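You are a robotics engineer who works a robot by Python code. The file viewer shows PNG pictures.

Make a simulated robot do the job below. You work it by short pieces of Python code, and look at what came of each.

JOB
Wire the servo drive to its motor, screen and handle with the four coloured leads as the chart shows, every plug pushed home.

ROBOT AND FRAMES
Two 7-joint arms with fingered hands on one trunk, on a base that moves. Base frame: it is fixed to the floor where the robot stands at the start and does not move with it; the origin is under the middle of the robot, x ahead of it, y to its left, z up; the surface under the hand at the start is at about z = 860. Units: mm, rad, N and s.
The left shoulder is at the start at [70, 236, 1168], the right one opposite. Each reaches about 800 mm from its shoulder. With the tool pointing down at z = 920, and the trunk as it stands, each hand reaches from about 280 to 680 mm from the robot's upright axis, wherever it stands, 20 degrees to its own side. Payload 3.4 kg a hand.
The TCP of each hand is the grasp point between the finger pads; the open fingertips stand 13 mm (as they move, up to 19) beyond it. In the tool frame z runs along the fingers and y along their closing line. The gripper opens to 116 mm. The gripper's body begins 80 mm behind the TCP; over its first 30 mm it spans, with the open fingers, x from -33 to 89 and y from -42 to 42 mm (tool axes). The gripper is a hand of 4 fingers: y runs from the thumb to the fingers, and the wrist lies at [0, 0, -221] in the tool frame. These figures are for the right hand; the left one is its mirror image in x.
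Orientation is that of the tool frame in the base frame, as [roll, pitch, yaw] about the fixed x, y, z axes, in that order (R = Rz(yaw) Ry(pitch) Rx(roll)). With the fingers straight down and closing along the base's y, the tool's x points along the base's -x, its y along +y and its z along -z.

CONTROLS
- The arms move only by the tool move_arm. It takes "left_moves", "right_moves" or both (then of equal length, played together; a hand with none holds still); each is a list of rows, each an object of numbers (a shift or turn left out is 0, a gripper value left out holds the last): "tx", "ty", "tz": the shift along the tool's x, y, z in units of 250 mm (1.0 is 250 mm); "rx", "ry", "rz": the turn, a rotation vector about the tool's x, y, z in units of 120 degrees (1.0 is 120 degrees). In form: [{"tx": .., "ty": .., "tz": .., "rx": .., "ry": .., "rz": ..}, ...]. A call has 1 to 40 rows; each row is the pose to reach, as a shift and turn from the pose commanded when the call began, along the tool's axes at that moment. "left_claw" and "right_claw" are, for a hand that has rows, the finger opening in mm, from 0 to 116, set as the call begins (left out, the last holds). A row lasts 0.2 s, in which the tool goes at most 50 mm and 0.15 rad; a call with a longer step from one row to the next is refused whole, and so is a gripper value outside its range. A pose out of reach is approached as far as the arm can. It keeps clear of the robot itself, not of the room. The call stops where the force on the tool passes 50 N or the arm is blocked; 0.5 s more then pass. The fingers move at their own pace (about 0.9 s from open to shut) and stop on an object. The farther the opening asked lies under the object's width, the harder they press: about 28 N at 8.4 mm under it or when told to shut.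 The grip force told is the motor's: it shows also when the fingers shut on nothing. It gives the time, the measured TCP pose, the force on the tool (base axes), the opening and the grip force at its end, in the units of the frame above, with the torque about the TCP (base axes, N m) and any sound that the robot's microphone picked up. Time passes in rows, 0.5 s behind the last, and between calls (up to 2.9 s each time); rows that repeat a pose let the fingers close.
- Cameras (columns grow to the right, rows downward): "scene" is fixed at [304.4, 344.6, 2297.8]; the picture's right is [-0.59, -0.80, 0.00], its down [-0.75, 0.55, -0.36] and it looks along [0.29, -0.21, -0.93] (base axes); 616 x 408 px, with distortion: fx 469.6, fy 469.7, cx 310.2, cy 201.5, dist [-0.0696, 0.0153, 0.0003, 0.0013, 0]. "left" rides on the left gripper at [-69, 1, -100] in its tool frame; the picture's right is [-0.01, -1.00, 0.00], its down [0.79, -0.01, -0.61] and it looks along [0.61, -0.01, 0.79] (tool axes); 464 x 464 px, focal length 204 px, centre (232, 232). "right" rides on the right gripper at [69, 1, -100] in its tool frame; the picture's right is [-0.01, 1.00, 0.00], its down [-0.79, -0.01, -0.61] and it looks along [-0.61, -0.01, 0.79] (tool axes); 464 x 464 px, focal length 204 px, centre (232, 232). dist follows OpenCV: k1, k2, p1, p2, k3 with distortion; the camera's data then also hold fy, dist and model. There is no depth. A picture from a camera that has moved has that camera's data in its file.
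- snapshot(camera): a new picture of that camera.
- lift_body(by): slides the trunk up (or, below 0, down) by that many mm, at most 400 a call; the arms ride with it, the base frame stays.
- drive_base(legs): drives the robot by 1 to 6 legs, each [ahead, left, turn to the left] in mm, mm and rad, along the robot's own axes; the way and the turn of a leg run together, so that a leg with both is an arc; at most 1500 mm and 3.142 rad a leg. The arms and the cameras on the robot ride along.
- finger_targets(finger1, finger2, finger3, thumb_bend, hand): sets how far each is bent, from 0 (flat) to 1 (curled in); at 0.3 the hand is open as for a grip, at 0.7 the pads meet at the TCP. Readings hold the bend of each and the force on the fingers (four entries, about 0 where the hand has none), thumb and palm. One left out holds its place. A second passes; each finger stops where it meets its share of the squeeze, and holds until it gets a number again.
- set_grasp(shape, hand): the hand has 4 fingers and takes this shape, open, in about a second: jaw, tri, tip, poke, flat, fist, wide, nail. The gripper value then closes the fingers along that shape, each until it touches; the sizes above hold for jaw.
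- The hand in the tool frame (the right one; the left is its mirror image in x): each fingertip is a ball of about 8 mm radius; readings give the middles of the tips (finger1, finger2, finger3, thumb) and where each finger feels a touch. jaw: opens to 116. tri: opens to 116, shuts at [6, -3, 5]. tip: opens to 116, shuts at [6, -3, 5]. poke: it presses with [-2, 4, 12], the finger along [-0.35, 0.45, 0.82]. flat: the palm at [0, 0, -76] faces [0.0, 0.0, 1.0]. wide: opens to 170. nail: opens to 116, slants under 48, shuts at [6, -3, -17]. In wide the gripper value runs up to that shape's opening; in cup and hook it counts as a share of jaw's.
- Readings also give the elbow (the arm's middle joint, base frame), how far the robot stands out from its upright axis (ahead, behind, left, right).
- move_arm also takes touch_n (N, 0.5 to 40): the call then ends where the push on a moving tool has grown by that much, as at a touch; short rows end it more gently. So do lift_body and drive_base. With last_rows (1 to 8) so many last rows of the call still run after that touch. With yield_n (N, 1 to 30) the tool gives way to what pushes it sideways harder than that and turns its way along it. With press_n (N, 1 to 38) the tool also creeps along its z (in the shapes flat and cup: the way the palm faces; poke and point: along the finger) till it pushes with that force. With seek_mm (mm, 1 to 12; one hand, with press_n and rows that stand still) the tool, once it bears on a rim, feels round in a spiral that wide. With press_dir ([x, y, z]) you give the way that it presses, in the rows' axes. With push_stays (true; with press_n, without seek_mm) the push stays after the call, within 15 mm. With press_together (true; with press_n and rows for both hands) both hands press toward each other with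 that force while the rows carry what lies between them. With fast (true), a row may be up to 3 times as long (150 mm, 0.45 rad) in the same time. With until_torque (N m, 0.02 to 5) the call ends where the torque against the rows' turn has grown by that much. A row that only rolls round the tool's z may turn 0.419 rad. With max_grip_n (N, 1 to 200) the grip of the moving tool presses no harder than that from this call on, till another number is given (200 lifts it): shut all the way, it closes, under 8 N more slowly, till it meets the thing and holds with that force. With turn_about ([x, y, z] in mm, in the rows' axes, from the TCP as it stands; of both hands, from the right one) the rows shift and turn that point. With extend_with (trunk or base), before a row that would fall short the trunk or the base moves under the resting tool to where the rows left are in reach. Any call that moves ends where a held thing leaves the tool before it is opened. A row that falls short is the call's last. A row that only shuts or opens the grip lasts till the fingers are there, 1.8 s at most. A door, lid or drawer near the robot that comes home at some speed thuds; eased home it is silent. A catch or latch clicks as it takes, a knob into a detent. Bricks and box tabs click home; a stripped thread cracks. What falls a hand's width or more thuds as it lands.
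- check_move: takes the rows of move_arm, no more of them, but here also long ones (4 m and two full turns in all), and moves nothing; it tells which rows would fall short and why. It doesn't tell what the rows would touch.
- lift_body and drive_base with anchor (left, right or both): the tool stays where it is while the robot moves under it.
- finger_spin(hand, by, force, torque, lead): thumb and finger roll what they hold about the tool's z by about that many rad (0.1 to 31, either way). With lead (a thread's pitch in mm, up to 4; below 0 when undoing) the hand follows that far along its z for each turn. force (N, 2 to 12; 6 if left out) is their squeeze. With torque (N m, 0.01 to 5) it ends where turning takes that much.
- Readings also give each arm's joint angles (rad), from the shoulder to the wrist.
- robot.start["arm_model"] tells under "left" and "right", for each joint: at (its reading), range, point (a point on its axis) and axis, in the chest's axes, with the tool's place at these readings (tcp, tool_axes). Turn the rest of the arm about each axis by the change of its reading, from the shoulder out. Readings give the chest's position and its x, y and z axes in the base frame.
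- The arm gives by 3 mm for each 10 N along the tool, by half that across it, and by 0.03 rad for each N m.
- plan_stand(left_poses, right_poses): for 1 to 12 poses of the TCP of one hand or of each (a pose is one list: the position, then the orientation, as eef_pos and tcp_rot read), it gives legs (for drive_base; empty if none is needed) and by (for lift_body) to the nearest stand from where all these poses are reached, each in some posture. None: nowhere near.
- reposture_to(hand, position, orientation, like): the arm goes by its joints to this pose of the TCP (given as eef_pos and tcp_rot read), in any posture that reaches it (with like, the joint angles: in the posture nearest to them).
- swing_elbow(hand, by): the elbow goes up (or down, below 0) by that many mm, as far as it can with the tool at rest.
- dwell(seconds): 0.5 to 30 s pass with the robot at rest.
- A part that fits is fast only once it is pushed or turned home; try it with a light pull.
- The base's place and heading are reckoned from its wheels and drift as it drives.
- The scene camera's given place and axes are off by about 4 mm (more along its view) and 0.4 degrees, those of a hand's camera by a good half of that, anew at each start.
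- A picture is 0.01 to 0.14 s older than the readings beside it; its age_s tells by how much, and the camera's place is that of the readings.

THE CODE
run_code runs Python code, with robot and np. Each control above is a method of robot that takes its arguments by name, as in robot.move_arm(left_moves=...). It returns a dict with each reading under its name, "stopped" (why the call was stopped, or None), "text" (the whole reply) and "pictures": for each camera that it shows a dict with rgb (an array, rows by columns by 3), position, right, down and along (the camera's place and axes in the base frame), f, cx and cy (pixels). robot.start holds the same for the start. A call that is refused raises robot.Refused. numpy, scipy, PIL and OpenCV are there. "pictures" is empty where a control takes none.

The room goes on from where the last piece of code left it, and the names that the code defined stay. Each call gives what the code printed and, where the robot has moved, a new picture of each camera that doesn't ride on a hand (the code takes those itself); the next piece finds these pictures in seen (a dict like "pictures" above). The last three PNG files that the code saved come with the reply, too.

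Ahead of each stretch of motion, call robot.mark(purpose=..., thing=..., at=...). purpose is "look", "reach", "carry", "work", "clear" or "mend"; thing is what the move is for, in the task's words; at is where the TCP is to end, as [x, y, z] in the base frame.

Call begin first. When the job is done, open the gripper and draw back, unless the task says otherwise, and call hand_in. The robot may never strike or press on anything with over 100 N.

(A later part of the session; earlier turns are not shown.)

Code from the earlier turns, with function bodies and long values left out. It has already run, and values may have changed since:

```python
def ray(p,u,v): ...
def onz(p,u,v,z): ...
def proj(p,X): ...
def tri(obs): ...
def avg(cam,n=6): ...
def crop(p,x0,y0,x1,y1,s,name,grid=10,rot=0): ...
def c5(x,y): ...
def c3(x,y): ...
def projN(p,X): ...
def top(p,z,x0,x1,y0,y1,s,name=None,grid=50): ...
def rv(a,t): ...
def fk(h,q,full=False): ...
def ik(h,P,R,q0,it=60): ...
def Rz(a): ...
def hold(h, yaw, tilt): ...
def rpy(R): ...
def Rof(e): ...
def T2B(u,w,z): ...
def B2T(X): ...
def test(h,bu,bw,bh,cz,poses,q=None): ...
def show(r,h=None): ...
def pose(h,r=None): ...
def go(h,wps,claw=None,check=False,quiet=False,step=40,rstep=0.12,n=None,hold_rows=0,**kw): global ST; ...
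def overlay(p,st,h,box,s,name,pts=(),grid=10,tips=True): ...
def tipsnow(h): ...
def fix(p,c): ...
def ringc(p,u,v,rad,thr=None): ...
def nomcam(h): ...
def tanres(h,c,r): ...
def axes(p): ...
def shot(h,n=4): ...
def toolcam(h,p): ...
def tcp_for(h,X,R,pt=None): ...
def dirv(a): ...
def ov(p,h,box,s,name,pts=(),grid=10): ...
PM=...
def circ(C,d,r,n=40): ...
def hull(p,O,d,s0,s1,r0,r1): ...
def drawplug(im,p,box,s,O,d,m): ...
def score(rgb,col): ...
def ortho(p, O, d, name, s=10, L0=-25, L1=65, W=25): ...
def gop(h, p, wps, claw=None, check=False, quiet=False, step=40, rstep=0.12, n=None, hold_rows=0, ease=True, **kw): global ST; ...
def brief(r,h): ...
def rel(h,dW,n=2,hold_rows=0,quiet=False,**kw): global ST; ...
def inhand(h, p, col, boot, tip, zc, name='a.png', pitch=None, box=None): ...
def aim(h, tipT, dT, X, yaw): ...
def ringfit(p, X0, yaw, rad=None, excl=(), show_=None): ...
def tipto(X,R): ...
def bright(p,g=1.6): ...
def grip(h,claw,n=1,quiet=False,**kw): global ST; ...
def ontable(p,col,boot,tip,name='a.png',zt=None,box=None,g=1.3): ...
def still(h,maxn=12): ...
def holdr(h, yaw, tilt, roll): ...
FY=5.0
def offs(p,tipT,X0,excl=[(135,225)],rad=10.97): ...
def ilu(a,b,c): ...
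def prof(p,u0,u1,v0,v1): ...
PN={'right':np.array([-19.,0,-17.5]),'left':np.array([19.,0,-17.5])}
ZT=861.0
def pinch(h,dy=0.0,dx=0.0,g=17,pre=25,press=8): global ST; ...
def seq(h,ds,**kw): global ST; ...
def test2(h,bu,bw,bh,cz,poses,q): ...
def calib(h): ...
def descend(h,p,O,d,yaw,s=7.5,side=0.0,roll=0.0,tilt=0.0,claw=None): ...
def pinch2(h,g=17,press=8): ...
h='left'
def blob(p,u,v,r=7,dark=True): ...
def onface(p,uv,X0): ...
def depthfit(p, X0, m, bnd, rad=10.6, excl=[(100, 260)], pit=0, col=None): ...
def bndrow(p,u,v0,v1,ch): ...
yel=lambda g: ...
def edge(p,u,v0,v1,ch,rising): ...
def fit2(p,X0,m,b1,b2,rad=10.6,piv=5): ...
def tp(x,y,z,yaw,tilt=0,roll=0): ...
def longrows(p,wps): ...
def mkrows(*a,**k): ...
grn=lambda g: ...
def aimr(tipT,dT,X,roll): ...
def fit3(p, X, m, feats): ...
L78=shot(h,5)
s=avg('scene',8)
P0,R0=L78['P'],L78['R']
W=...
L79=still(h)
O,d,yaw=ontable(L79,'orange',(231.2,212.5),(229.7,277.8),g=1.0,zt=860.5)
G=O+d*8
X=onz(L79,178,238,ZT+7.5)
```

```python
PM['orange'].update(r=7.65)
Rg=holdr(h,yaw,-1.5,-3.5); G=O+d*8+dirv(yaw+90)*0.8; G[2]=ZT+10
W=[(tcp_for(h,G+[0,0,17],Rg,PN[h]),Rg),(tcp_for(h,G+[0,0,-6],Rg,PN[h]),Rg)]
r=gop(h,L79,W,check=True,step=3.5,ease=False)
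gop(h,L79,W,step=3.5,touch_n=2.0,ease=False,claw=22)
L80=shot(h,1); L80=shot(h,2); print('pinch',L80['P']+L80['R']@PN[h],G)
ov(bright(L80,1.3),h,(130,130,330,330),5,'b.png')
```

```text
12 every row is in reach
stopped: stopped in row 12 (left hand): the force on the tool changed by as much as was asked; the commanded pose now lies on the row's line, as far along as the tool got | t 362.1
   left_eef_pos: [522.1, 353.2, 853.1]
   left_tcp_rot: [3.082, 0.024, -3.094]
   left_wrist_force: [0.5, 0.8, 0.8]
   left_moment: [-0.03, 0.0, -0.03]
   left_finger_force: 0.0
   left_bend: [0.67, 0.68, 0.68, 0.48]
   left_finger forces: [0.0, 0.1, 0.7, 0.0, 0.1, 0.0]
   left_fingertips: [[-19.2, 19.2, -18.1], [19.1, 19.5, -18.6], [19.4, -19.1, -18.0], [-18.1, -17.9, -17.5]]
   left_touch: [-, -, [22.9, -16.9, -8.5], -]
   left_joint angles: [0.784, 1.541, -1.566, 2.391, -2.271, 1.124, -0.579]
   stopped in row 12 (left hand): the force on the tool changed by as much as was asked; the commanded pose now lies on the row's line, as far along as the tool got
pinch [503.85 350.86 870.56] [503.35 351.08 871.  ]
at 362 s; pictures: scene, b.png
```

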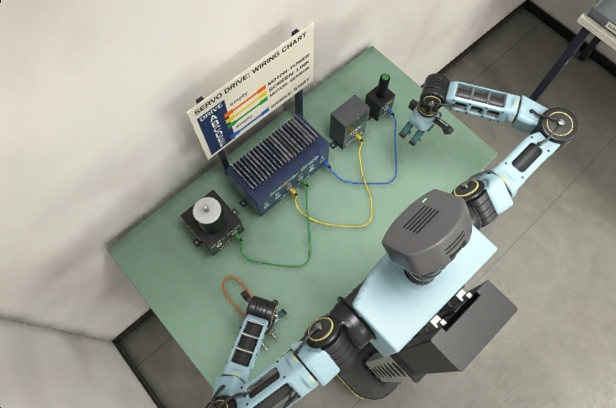

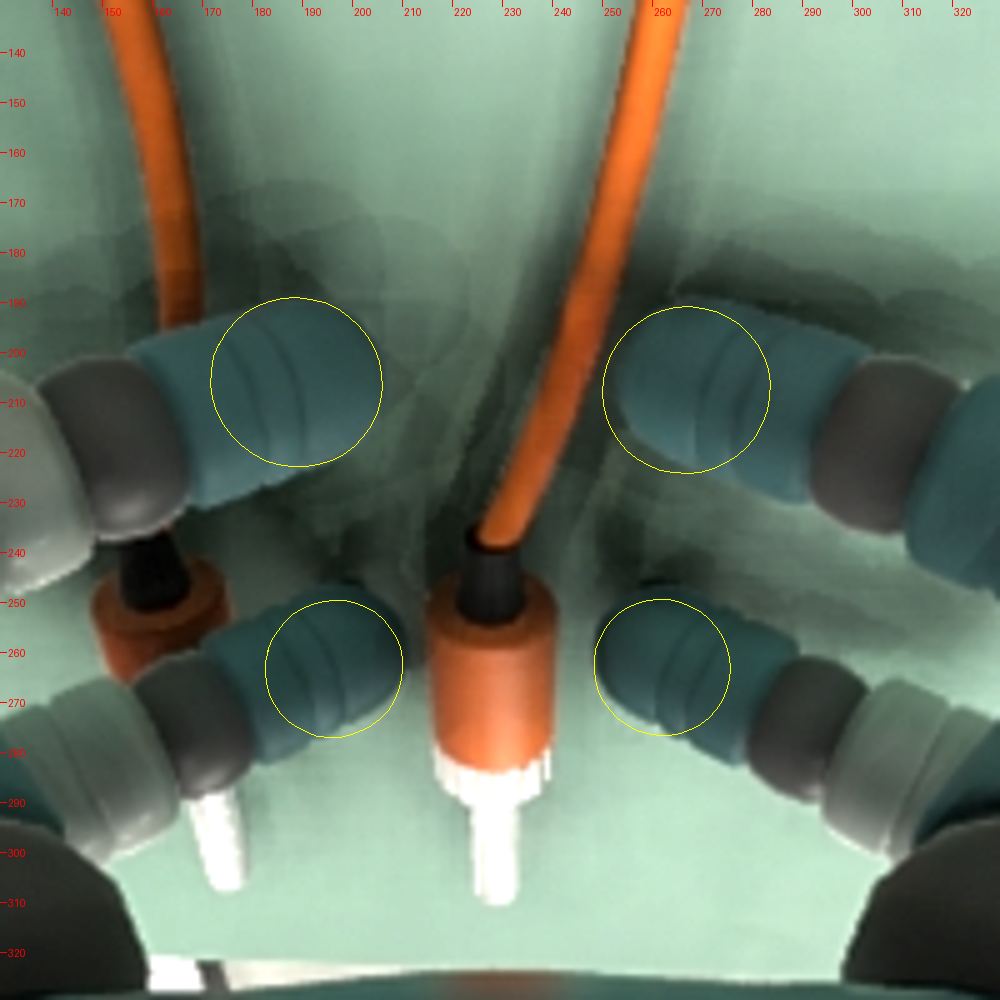

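```python
ST=robot.move_arm(left_moves=[dict(rx=a/120) for a in (0,0.8,1.6,2.4,2.4,2.4)],left_claw=0,turn_about=[19,0,-10],press_n=3,max_grip_n=5); print(ST['stopped'],ST['left_finger forces'],ST['left_fingertips'],ST.get('left_touch'))
grip(h,0,n=6,press_n=8,max_grip_n=15)
L81=shot(h,1); L81=shot(h,3)
ov(bright(L81,1.3),h,(130,130,330,330),5,'b.png')
crop(bright(L81,1.1),200,220,262,322,10,'a.png',grid=5)
```

```text
None [0.0, 5.8, 4.3, 0.0, 0.0, 0.0] [[-19.1, 8.3, -16.1], [19.3, 14.3, -17.4], [19.5, -14.3, -16.5], [-19.3, -4.7, -15.8]] [None, [17.6, 9.0, -15.6], [20.2, -8.9, -17.4], None]
stopped: None | t 366.4
   left_eef_pos: [522.1, 351.9, 851.9]
   left_tcp_rot: [3.12, 0.027, -3.096]
   left_wrist_force: [-0.1, 0.7, 7.3]
   left_mean force: [-0.22, 0.69, 5.97]
   left_moment: [0.04, 0.0, 0.01]
   left_finger_force: 15.6
   left_bend: [0.75, 0.72, 0.72, 0.57]
   left_finger forces: [0.1, 15.0, 12.7, 0.0, 0.0, 0.1]
   left_fingertips: [[-19.1, 8.3, -16.1], [19.3, 14.6, -17.8], [18.6, -13.2, -18.7], [-18.8, -3.9, -16.9]]
   left_touch: [-, [18.1, 8.5, -16.7], [19.5, -8.1, -17.6], -]
   left_joint angles: [0.78, 1.56, -1.562, 2.379, -2.238, 1.07, -0.618]
   opening 0.0
at 366 s; pictures: scene, b.png, a.png
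```

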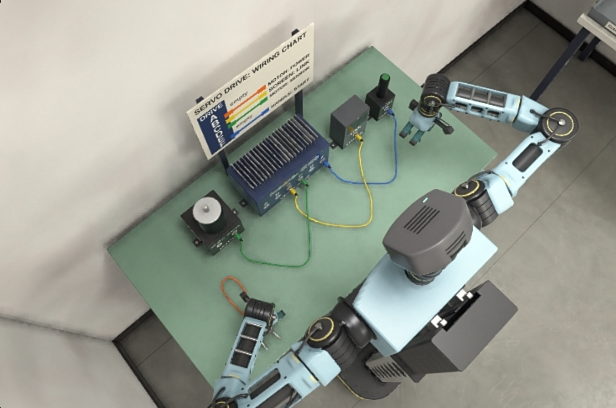

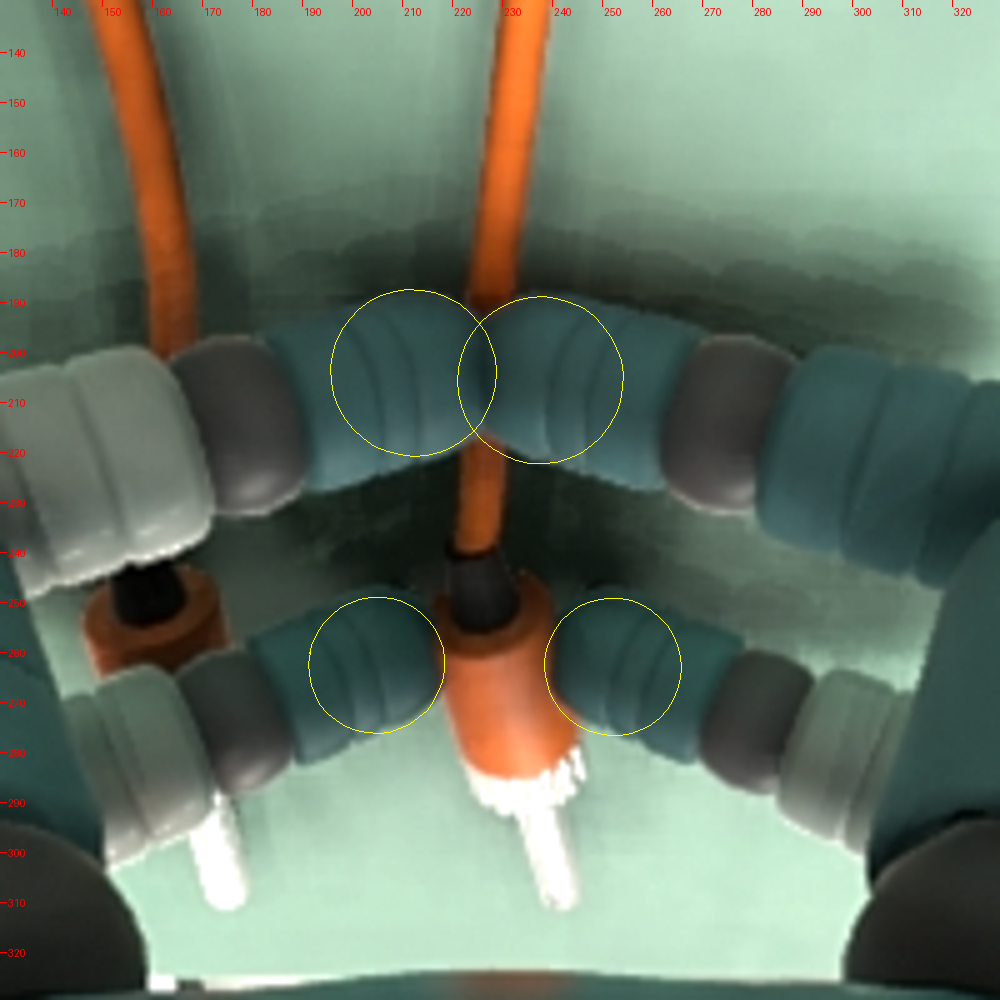

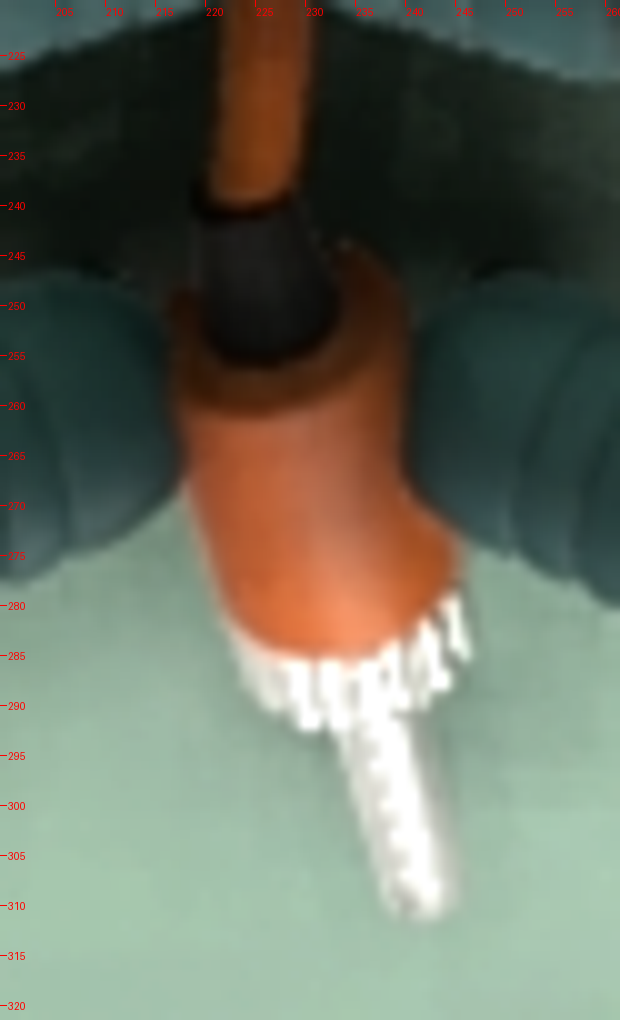

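```python
nT=L81['R'].T@[0,0,-1.]; pt=np.degrees(np.arctan2(nT[0],nT[2])); print(pt)
tipT,dT=inhand(h,bright(L81,1.1),'orange',(223.8,239.5),(241,309.3),-16.6,pitch=pt,box=(200,220,262,322),name='t.png')
SP=np.array([786.8,328.3,908.5])
P1,R1=aimr(tipT,dT,SP-dirv(FY)*14+[0,0,3.5],0); print(P1,rpy(R1))
P0,R0=L81['P'],L81['R']
W=[(P0+[0,0,10],R0),(P0+[6,-3,32],R0),tp(565,330,925,-150,-1.5),tp(630,305,935,-100,-1.5),tp(680,305,930,-45,-1.5),(P1+[-14,-3,6],R1),(P1,R1)]
r=gop(h,L81,W,check=True,step=16,rstep=0.12)
if 'every row' in r['text']:
    robot.mark(purpose='carry',thing='orange lead, first plug to motor socket POWER',at=[float(x) for x in P1])
    gop(h,L81,W,step=16,rstep=0.12,hold_rows=1)
    L82=still(h)
    crop(bright(L82,1.3),0,0,464,464,2,'a.png',grid=20)
    crop(bright(L82,1.5),195,220,285,340,8,'b.png',grid=10)
```

```text
1.5341969520973715
pitch by length 2.0 len 66.7 tip [ 68.62  -8.36 -17.93] dir [ 0.98 -0.17 -0.03] pinch from body rear 6.8
[703.32 324.72 895.91] [ 3.14  0.03 -0.09]
31 every row is in reach
stopped: None | t 373.4
   left_eef_pos: [702.5, 325.5, 893.8]
   left_tcp_rot: [3.137, 0.029, -0.09]
   left_wrist_force: [-0.2, 0.0, -0.5]
   left_moment: [-0.02, 0.01, 0.05]
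   left_finger_force: 14.5
   left_bend: [0.75, 0.72, 0.73, 0.57]
   left_finger forces: [0.0, 12.6, 11.9, 0.1, 0.0, 0.0]
   left_fingertips: [[-18.4, 7.1, -16.8], [19.3, 14.6, -17.8], [19.1, -12.1, -17.7], [-18.8, -3.9, -16.9]]
   left_touch: [-, [16.9, 9.0, -16.7], [19.1, -7.8, -18.3], -]
   left_joint angles: [0.927, 1.026, -1.23, 1.826, -1.92, 1.457, 2.15]
still after 1 3.0282898
at 373 s; pictures: scene, t.png, a.png, b.png
```

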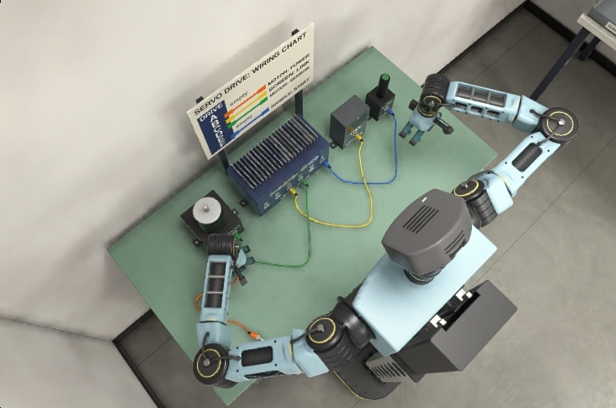

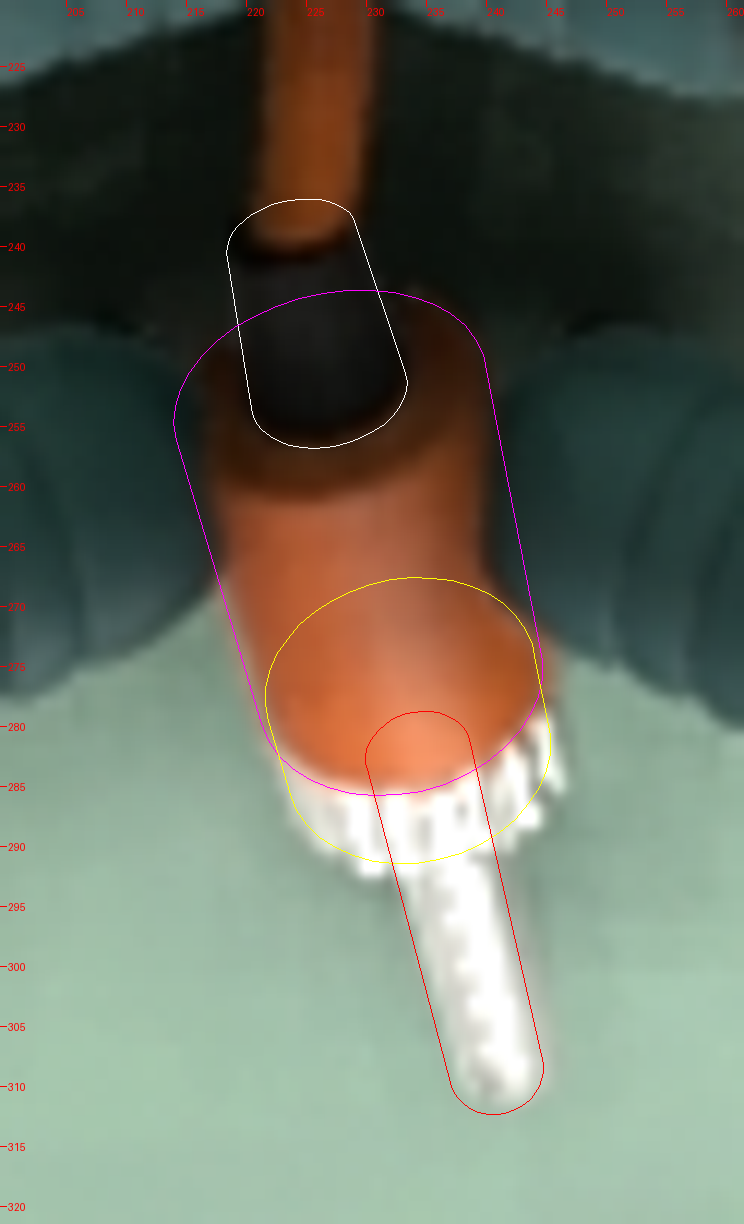

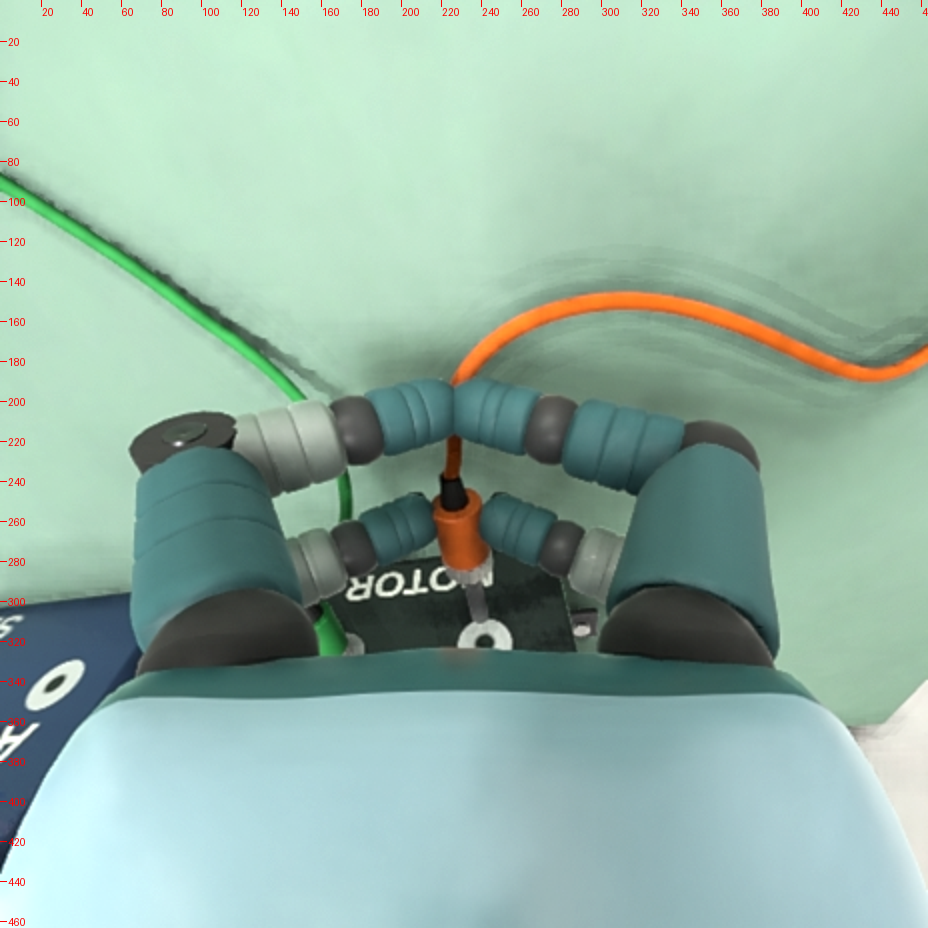

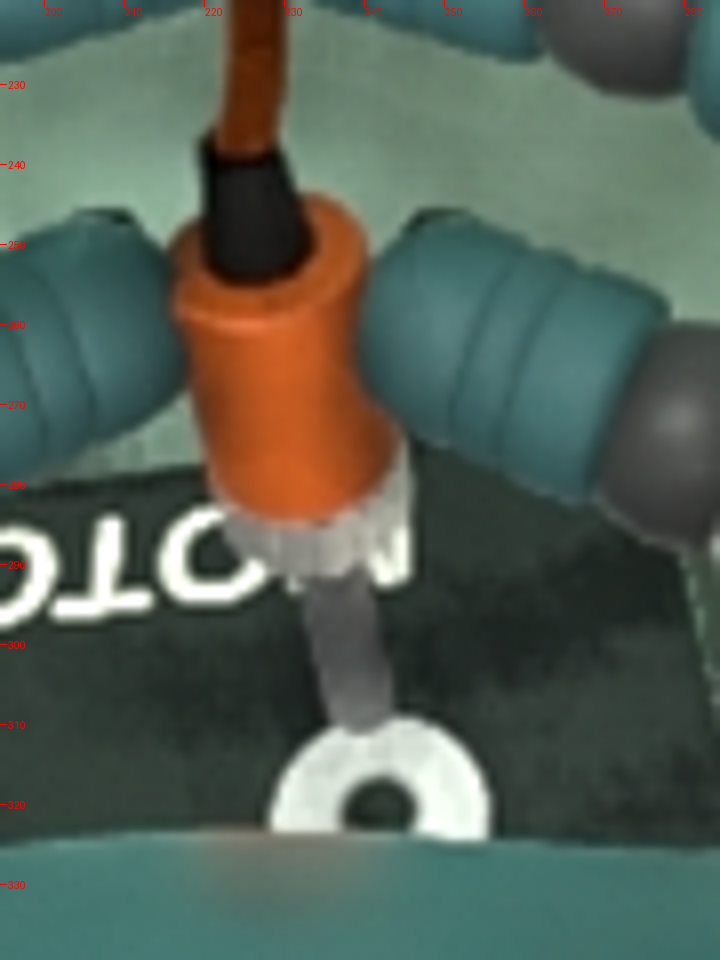

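```python
tipT,dT=inhand(h,bright(L82,1.6),'orange',(224.5,238.2),(239.6,308.6),-15.9,pitch=2.0,box=(200,220,262,322),name='t.png')
X2,r2,n_,e_=ringfit(L82,SP,FY,excl=[(0,75),(285,360),(160,215)]); print(X2,r2,n_,e_,L82['P'])
t=L82['P']+L82['R']@tipT; v=t-X2; print([v@dirv(FY),v@dirv(FY+90),v[2]])
```

```text
pitch by length 2.2 len 66.3 tip [ 68.2   -7.32 -17.62] dir [ 0.99 -0.15 -0.03] pinch from body rear 7.0
[786.76 328.79 907.45] 10.672761402628685 29 0.35 [702.42 326.42 891.08]
[np.float64(-15.25520486452181), np.float64(0.4899488274291294), np.float64(-0.9352240419168538)]
at 373 s; pictures: t.png
```

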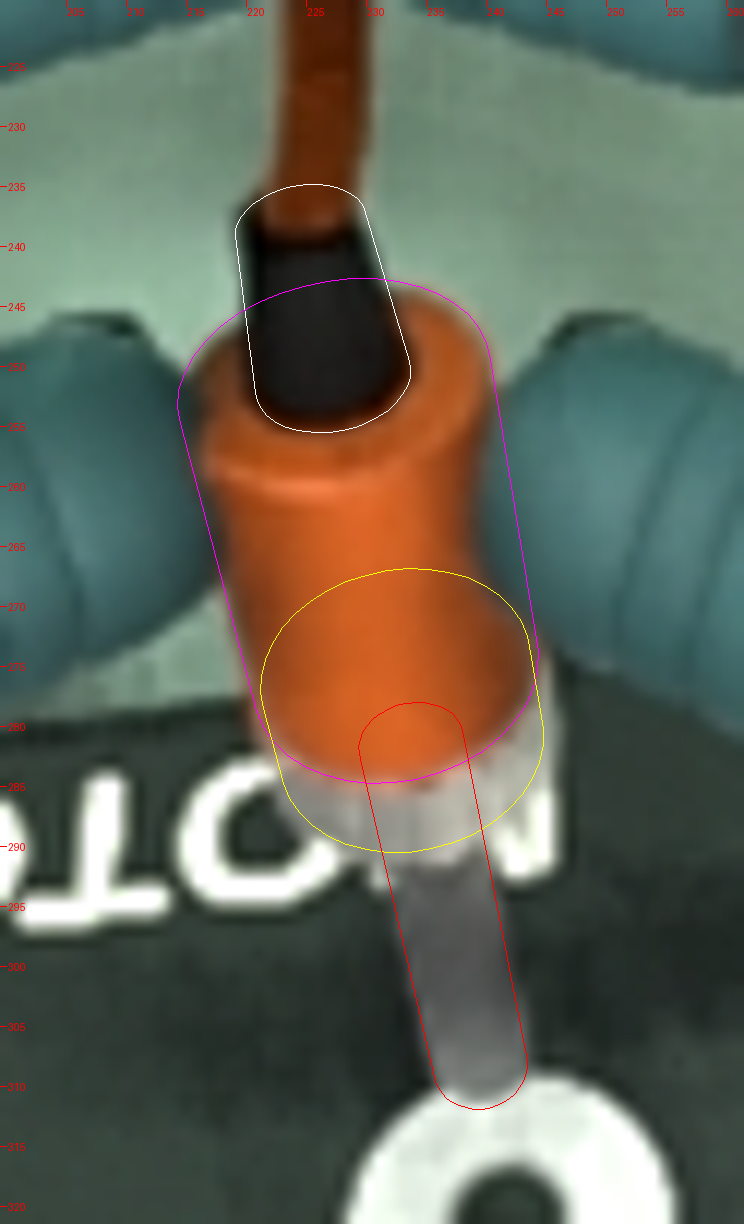

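```python
SP=X2.copy()
P1,R1=aimr(tipT,dT,SP-dirv(FY)*4.0,0); print(P1,rpy(R1))
gop(h,L82,[(P1,R1)],n=4,hold_rows=1,ease=False,touch_n=3)
L83=still(h)
X,o=offs(L83,tipT,SP,excl=[(0,40),(320,360),(150,225)],rad=10.75)
crop(bright(L83,1.6),210,270,275,330,14,'a.png',grid=5)
```

```text
[713.67 325.68 892.22] [ 3.14  0.03 -0.07]
stopped: None | t 374.8
   left_eef_pos: [714.5, 325.0, 893.5]
   left_tcp_rot: [-3.134, 0.035, -0.066]
   left_wrist_force: [-0.4, -0.7, -0.4]
   left_moment: [-0.02, -0.02, 0.01]
   left_finger_force: 15.0
   left_bend: [0.75, 0.72, 0.73, 0.57]
   left_finger forces: [0.1, 12.6, 12.0, 0.0, 0.0, 0.1]
   left_fingertips: [[-18.4, 7.1, -16.8], [19.3, 14.6, -17.8], [19.1, -12.1, -17.7], [-18.8, -3.9, -16.9]]
   left_touch: [-, [17.7, 8.8, -17.2], [18.9, -7.0, -18.2], -]
   left_joint angles: [0.944, 0.984, -1.229, 1.773, -1.923, 1.484, 2.155]
still after 1 5.3808594
ring [785.74 329.3  908.07] n 39 rms 0.07 | tip: in, left, up [-3.95  0.76 -0.14]
at 375 s; pictures: scene, a.png
```

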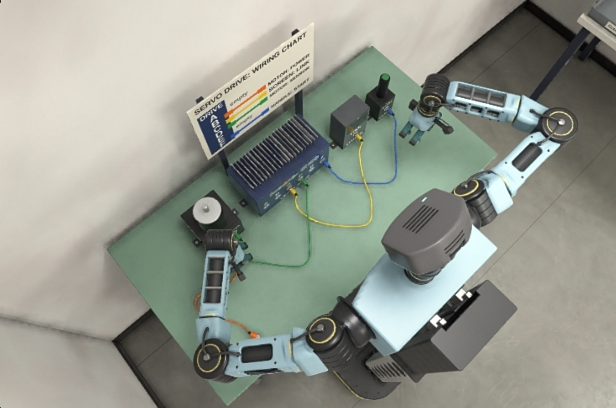

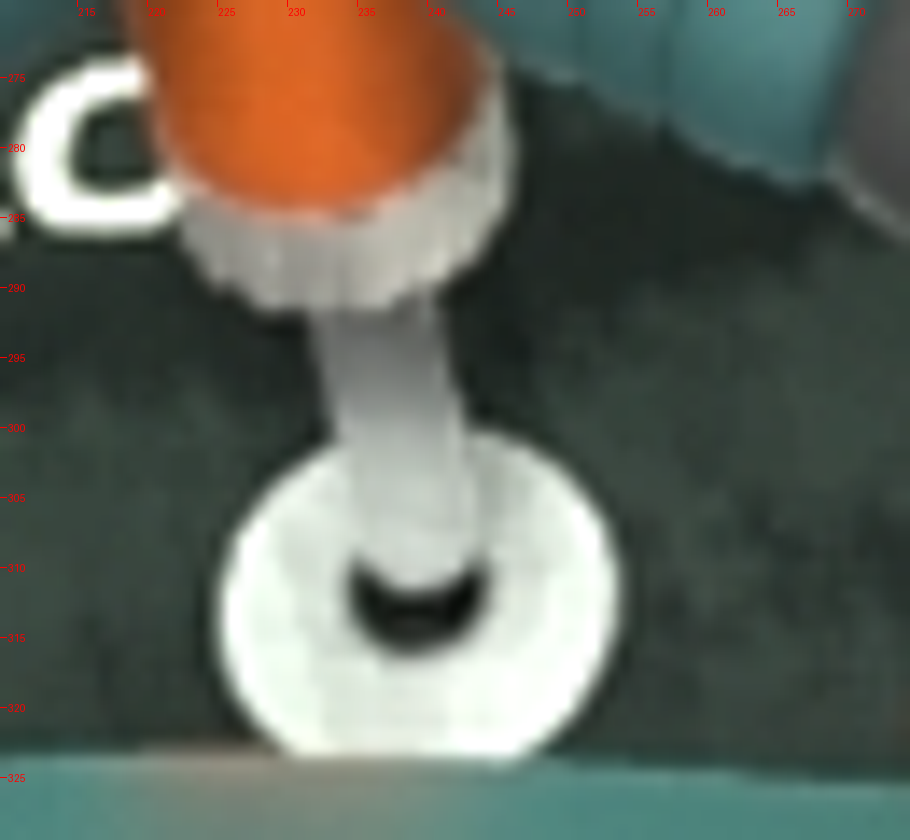

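```python
robot.mark(purpose='work',thing='orange plug, push home in motor socket POWER',at=[float(x) for x in L83['P']+ilu(33,-0.5,0)])
seq(h,[ilu(a,-0.45,0.1) for a in (1.5,3,4.2,4.2)],touch_n=2.5)
L84=still(h)
X,o=offs(L84,tipT,X,excl=[(0,25),(335,360),(150,225)],rad=10.75)
crop(bright(L84,1.4),210,270,275,330,12,'a.png',grid=5)
if abs(o[1])<1.1 and abs(o[2])<1.0 and ST['left_finger forces'][1]>5:
    seq(h,[ilu(a,-o[1]*0.5,-o[2]*0.5-0.03*a) for a in (1.5,3,4.5,6,7.5,9,9)],touch_n=7)
    L85=shot(h,2)
    X,o=offs(L85,tipT,X,excl=[(140,235)],rad=10.75)
    crop(bright(L85,1.4),200,225,275,330,9,'b.png',grid=5)
```

```text
stopped: None | t 376.0
   left_eef_pos: [718.0, 323.2, 894.5]
   left_tcp_rot: [-3.134, 0.035, -0.066]
   left_wrist_force: [-0.9, 0.3, -1.0]
   left_moment: [0.0, 0.03, 0.03]
   left_finger_force: 15.2
   left_bend: [0.75, 0.72, 0.73, 0.57]
   left_finger forces: [0.0, 12.5, 12.0, 0.0, 0.0, 0.1]
   left_fingertips: [[-18.4, 7.1, -16.8], [19.3, 14.6, -17.8], [19.1, -12.1, -17.7], [-18.8, -3.9, -16.9]]
   left_touch: [-, [19.2, 8.3, -17.4], [18.8, -6.7, -18.0], -]
   left_joint angles: [0.949, 0.969, -1.229, 1.756, -1.925, 1.487, 2.152]
still after 4 9.121048
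ring [786.58 327.58 909.14] n 45 rms 0.08 | tip: in, left, up [ 0.23 -0.9  -0.22]
stopped: None | t 379.6
   left_eef_pos: [727.5, 324.9, 894.0]
   left_tcp_rot: [-3.134, 0.035, -0.064]
   left_wrist_force: [-1.7, 0.3, 0.7]
   left_moment: [-0.01, -0.03, 0.03]
   left_finger_force: 14.8
   left_bend: [0.75, 0.72, 0.73, 0.57]
   left_finger forces: [0.0, 12.6, 12.7, 0.0, 0.1, 0.0]
   left_fingertips: [[-18.4, 7.1, -16.8], [19.3, 14.6, -17.8], [19.1, -12.1, -17.7], [-18.8, -3.9, -16.9]]
   left_touch: [-, [17.9, 9.5, -17.0], [18.9, -7.0, -17.4], -]
   left_joint angles: [0.96, 0.946, -1.227, 1.714, -1.925, 1.491, 2.133]
ring [786.28 328.21 907.81] n 52 rms 0.06 | tip: in, left, up [ 8.19 -0.48 -0.36]
at 380 s; pictures: scene, a.png, b.png
```

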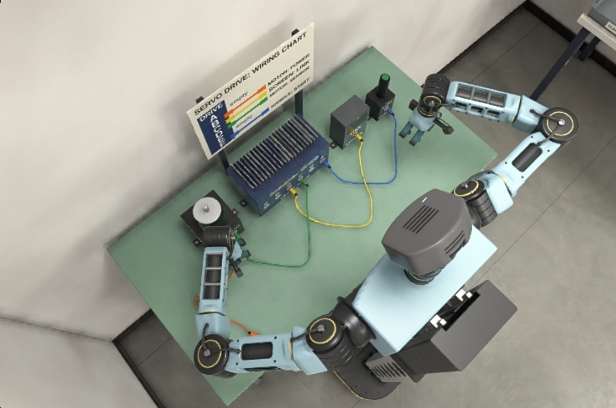

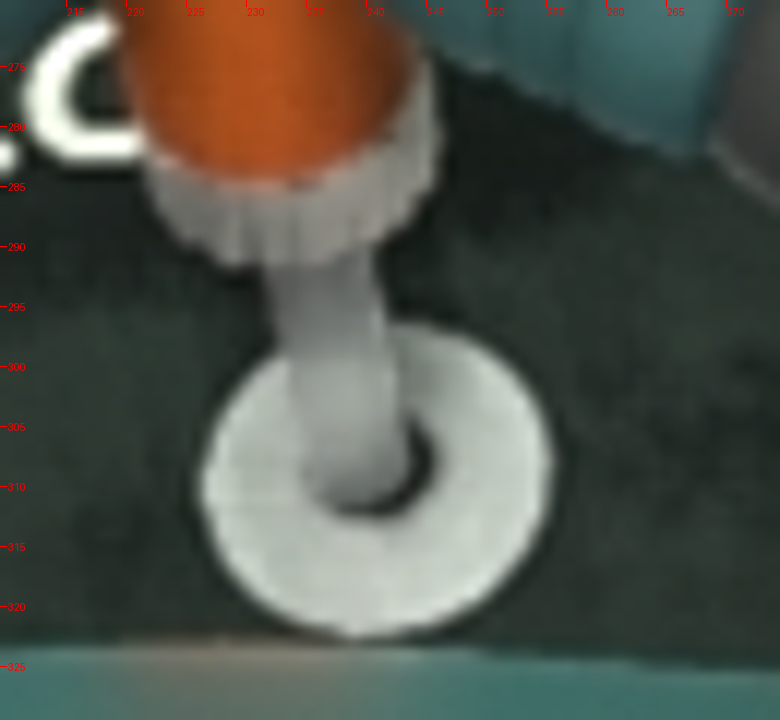

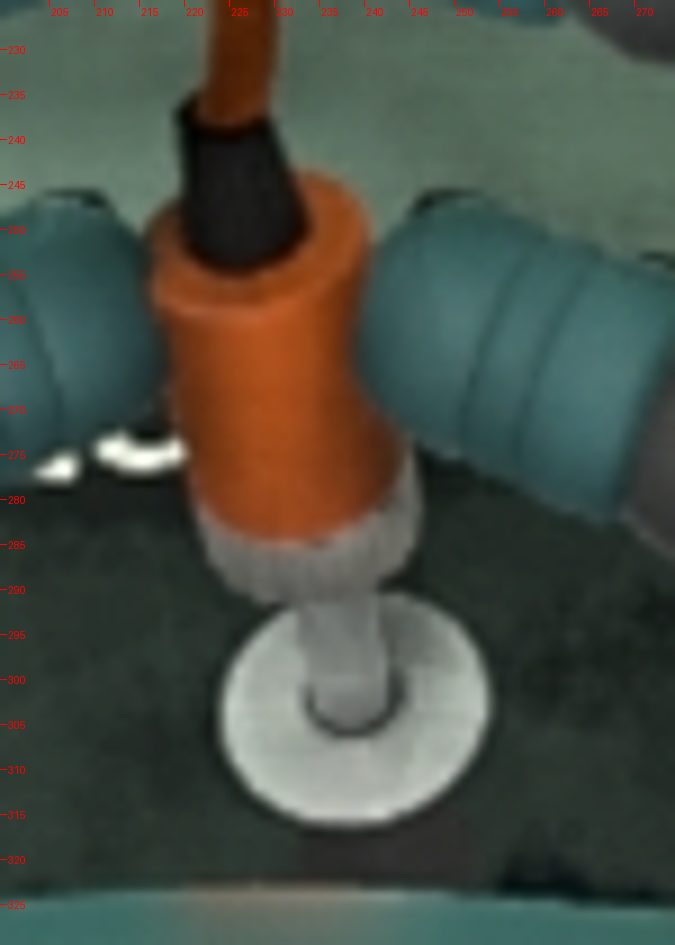

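```python
seq(h,[ilu(a,0.25,0.1) for a in (2,4,6,8,10,12,14,16,18,19.5,19.5)],touch_n=6.5)
L86=shot(h,2)
X,o=offs(L86,tipT,X,excl=[(110,260)],rad=10.75)
crop(bright(L86,1.4),200,225,275,330,9,'b.png',grid=5)
```

```text
stopped: stopped in row 8 (left hand): the force on the tool changed by as much as was asked; the commanded pose now lies on the row's line, as far along as the tool got | t 381.7
   left_eef_pos: [736.0, 326.2, 894.5]
   left_tcp_rot: [-3.134, 0.031, -0.067]
   left_wrist_force: [-2.5, -0.4, 0.7]
   left_moment: [0.0, -0.03, 0.02]
   left_finger_force: 15.4
   left_bend: [0.75, 0.72, 0.73, 0.57]
   left_finger forces: [0.0, 13.2, 12.9, 0.1, 0.0, 0.1]
   left_fingertips: [[-18.4, 7.1, -16.8], [19.3, 14.6, -17.8], [19.1, -12.1, -17.7], [-18.8, -3.9, -16.9]]
   left_touch: [-, [18.2, 8.9, -16.9], [18.8, -7.2, -18.2], -]
   left_joint angles: [0.97, 0.922, -1.223, 1.672, -1.925, 1.492, 2.114]
   stopped in row 8 (left hand): the force on the tool changed by as much as was asked; the commanded pose now lies on the row's line, as far along as the tool got
ring [786.82 328.33 907.92] n 41 rms 0.03 | tip: in, left, up [17.28  0.02  0.37]
at 382 s; pictures: scene, b.png
```

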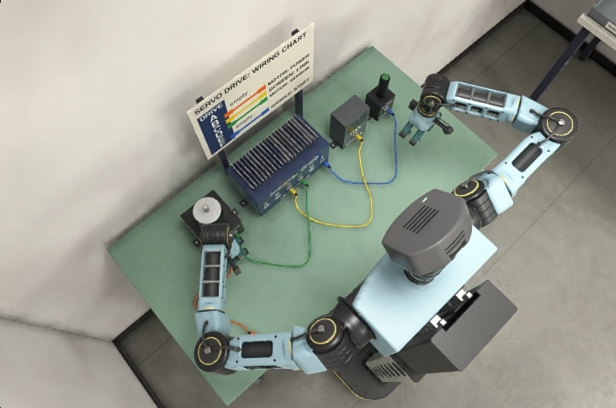

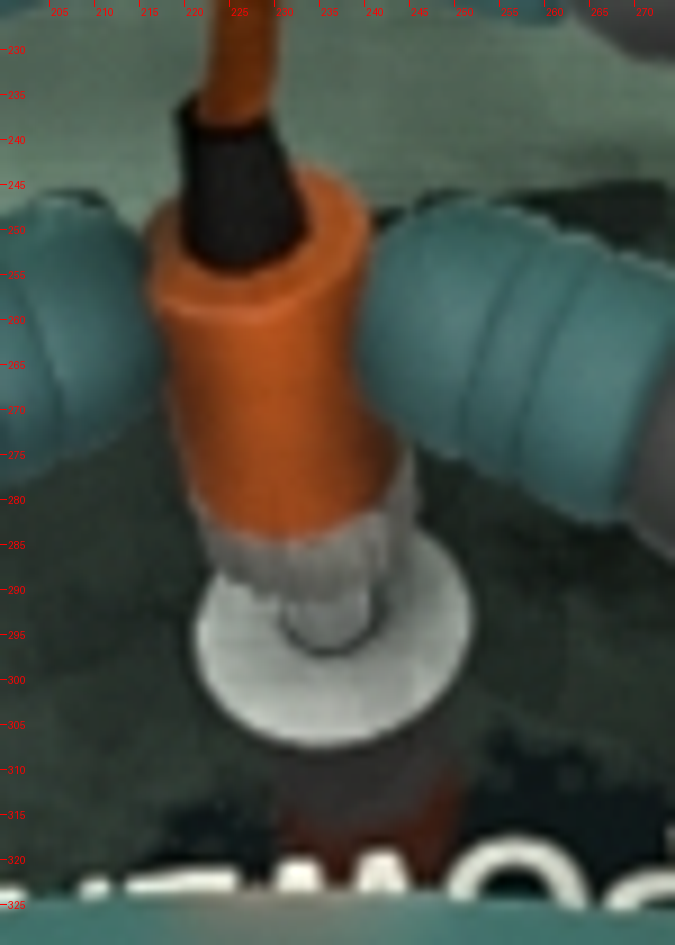

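```python
seq(h,[ilu(a,0,-0.06*a) for a in (1,2,3.5,5,6.5,8,9.5,11,12.5,14,14)],touch_n=16,max_grip_n=24)
L87=shot(h,2)
X,o=offs(L87,tipT,X,excl=[(100,270)],rad=10.75)
crop(bright(L87,1.4),200,225,275,330,9,'b.png',grid=5)
```

```text
stopped: None | t 384.4
   left_eef_pos: [747.7, 326.9, 893.9]
   left_tcp_rot: [-3.136, 0.03, -0.068]
   left_wrist_force: [-11.6, 1.1, 3.7]
   left_moment: [-0.04, -0.26, -0.02]
   left_finger_force: 24.1
   left_bend: [0.76, 0.72, 0.73, 0.57]
   left_finger forces: [0.0, 21.0, 21.4, 0.1, 0.0, 0.0]
   left_fingertips: [[-18.4, 7.1, -16.8], [18.5, 13.1, -17.8], [19.1, -12.1, -17.7], [-18.8, -3.9, -16.9]]
   left_touch: [-, [17.8, 8.0, -17.5], [19.1, -6.8, -19.0], -]
   left_joint angles: [0.986, 0.881, -1.223, 1.604, -1.927, 1.494, 2.082]
   heard: snap
ring [788.71 328.24 906.86] n 37 rms 0.08 | tip: in, left, up [26.76  0.45  1.69]
at 385 s; pictures: scene, b.png
```

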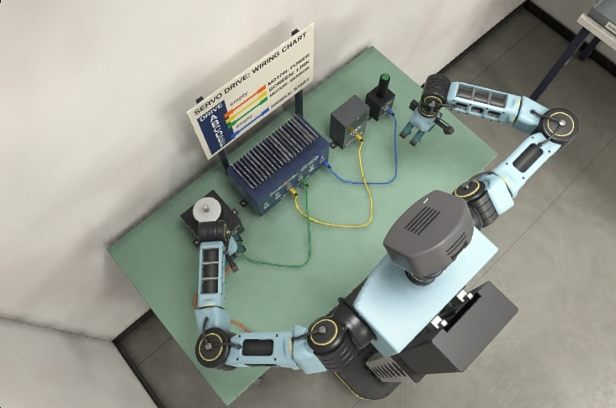

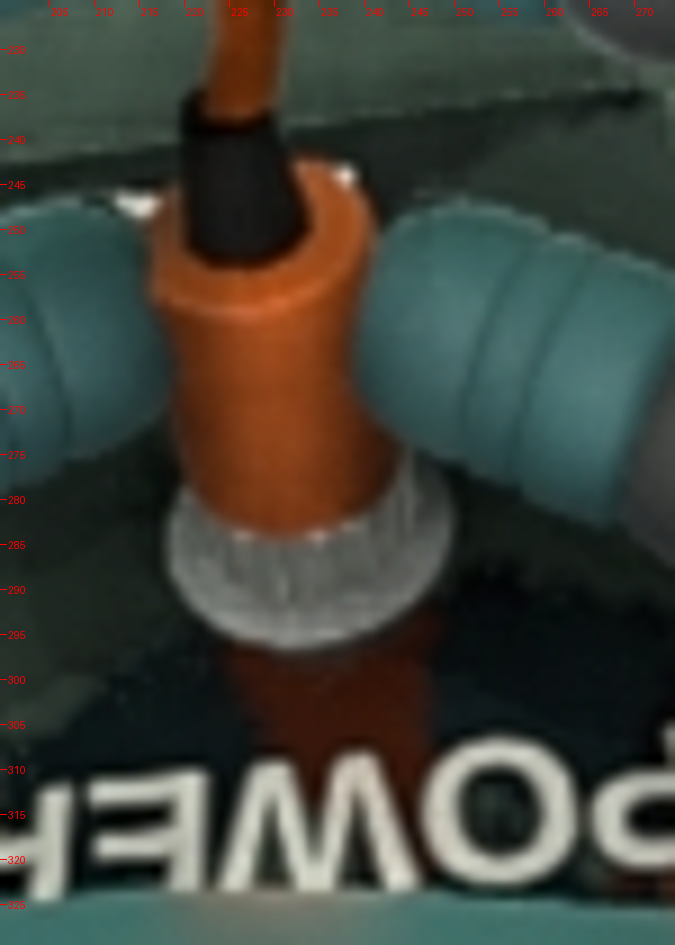

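```python
seq(h,[ilu(a,0.05*a,0.15*a) for a in (1,2,3,4,4)],touch_n=8)
L88=shot(h,3)
X,o=offs(L88,tipT,X,excl=[(100,270)],rad=10.75)
crop(bright(L88,1.6),205,235,265,305,13,'b.png',grid=5)
print(ST['left_finger forces'],ST.get('left_touch'))
```

```text
stopped: stopped in row 5 (left hand): the force on the tool changed by as much as was asked; the commanded pose now lies on the row's line, as far along as the tool got | t 386.3
   left_eef_pos: [747.8, 326.8, 894.0]
   left_tcp_rot: [-3.136, 0.028, -0.067]
   left_wrist_force: [-10.4, 0.9, 3.2]
   left_moment: [-0.04, -0.22, 0.04]
   left_finger_force: 24.1
   left_bend: [0.76, 0.72, 0.73, 0.57]
   left_finger forces: [0.1, 21.5, 22.2, 0.0, 0.0, 0.1]
   left_fingertips: [[-18.4, 7.1, -16.8], [18.5, 13.1, -17.8], [19.1, -12.1, -17.7], [-18.8, -3.9, -16.9]]
   left_touch: [-, [17.5, 8.6, -18.2], [19.1, -7.2, -18.0], -]
   left_joint angles: [0.984, 0.885, -1.222, 1.609, -1.929, 1.494, 2.086]
   stopped in row 5 (left hand): the force on the tool changed by as much as was asked; the commanded pose now lies on the row's line, as far along as the tool got
ring [788.76 328.3  906.86] n 37 rms 0.06 | tip: in, left, up [26.82  0.38  1.96]
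[0.1, 21.5, 22.2, 0.0, 0.0, 0.1] [None, [17.5, 8.6, -18.2], [19.1, -7.2, -18.0], None]
at 386 s; pictures: scene, b.png
```

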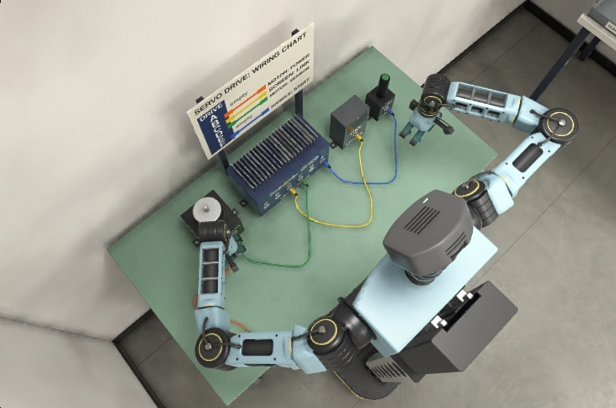

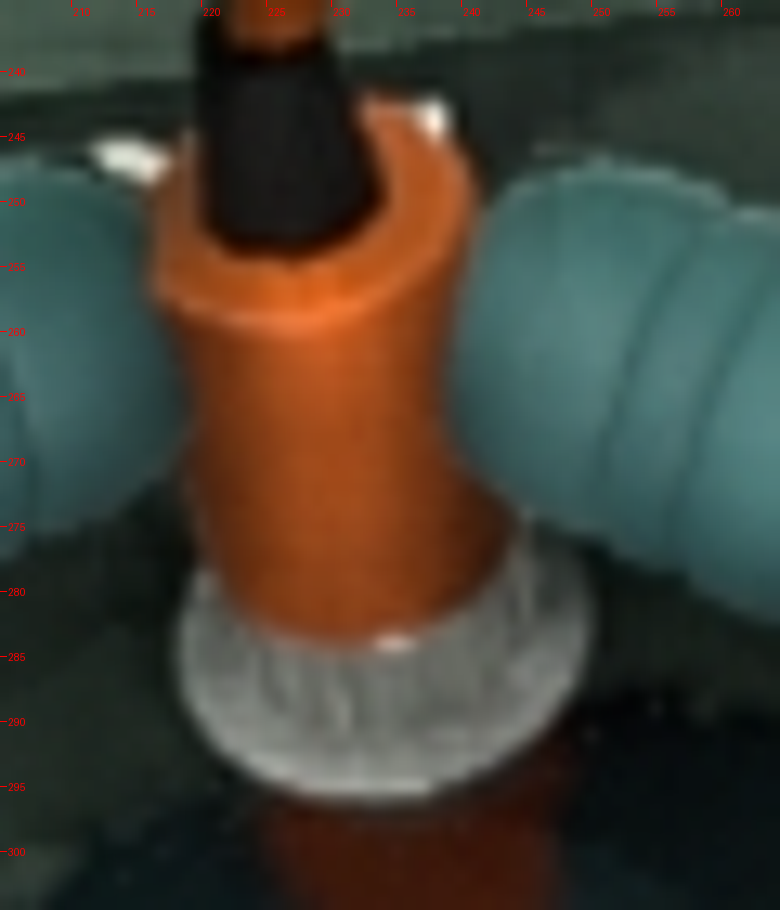

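```python
F=-np.array(ST['left_wrist_force'])@dirv(FY); b=F/2.0+1.5
seq(h,[ilu(-a,0,0.1*a) for a in (b*.4,b*.75,b,b,b)])
robot.mark(purpose='clear',thing='orange plug in motor socket POWER',at=[float(x) for x in ST['left_eef_pos']])
grip(h,24,max_grip_n=200)
L89=still(h); L89=shot(h,5)
X,r_,n_,e_=ringfit(L89,SP,FY,rad=10.75,excl=[(105,265)]); print(X,n_,e_)
mo=PM['orange']; box=(200,220,265,310); im=crop(bright(L89,1.6),*box,11,'a.png',grid=5)
drawplug(im,L89,box,11,X-dirv(FY)*(mo['L']+mo['Lc']),dirv(FY),mo); im.save('a.png')
crop(bright(L89,1.2),0,0,464,464,2,'b.png',grid=20)
s=avg('scene',8); top(s,ZT+8,380,860,100,600,2,'c.png',grid=50)
```

```text
stopped: None | t 387.4
   left_eef_pos: [746.7, 326.7, 894.2]
   left_tcp_rot: [-3.136, 0.033, -0.064]
   left_wrist_force: [6.1, 2.9, 1.6]
   left_mean force: [4.61, 2.9, 0.96]
   left_moment: [-0.04, 0.11, 0.1]
   left_finger_force: 24.4
   left_bend: [0.76, 0.72, 0.73, 0.57]
   left_finger forces: [0.1, 20.5, 21.9, 0.1, 0.0, 0.0]
   left_fingertips: [[-18.4, 7.1, -16.8], [18.5, 13.1, -17.8], [19.1, -12.1, -17.7], [-18.8, -3.9, -16.9]]
   left_touch: [-, [18.4, 8.3, -18.8], [18.5, -7.2, -18.0], -]
   left_joint angles: [0.981, 0.897, -1.22, 1.632, -1.925, 1.497, 2.096]
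stopped: None | t 389.8
   left_eef_pos: [747.0, 327.1, 894.9]
   left_tcp_rot: [-3.133, 0.034, -0.067]
   left_wrist_force: [0.2, 0.8, 0.0]
   left_mean force: [1.01, 0.57, -0.48]
   left_moment: [0.04, 0.01, -0.02]
   left_finger_force: 0.1
   left_bend: [0.66, 0.66, 0.65, 0.48]
   left_finger forces: [0.0, 0.0, 0.0, 0.0, 0.0, 0.0]
   left_fingertips: [[-19.1, 19.3, -16.9], [19.3, 21.5, -16.5], [18.4, -21.7, -17.2], [-19.3, -20.5, -16.6]]
   left_joint angles: [0.984, 0.892, -1.22, 1.625, -1.923, 1.503, 2.093]
   opening 24.3
still after 7 6.711563
[787.74 328.16 906.92] 39 0.09
at 390 s; pictures: scene, a.png, b.png, c.png
```

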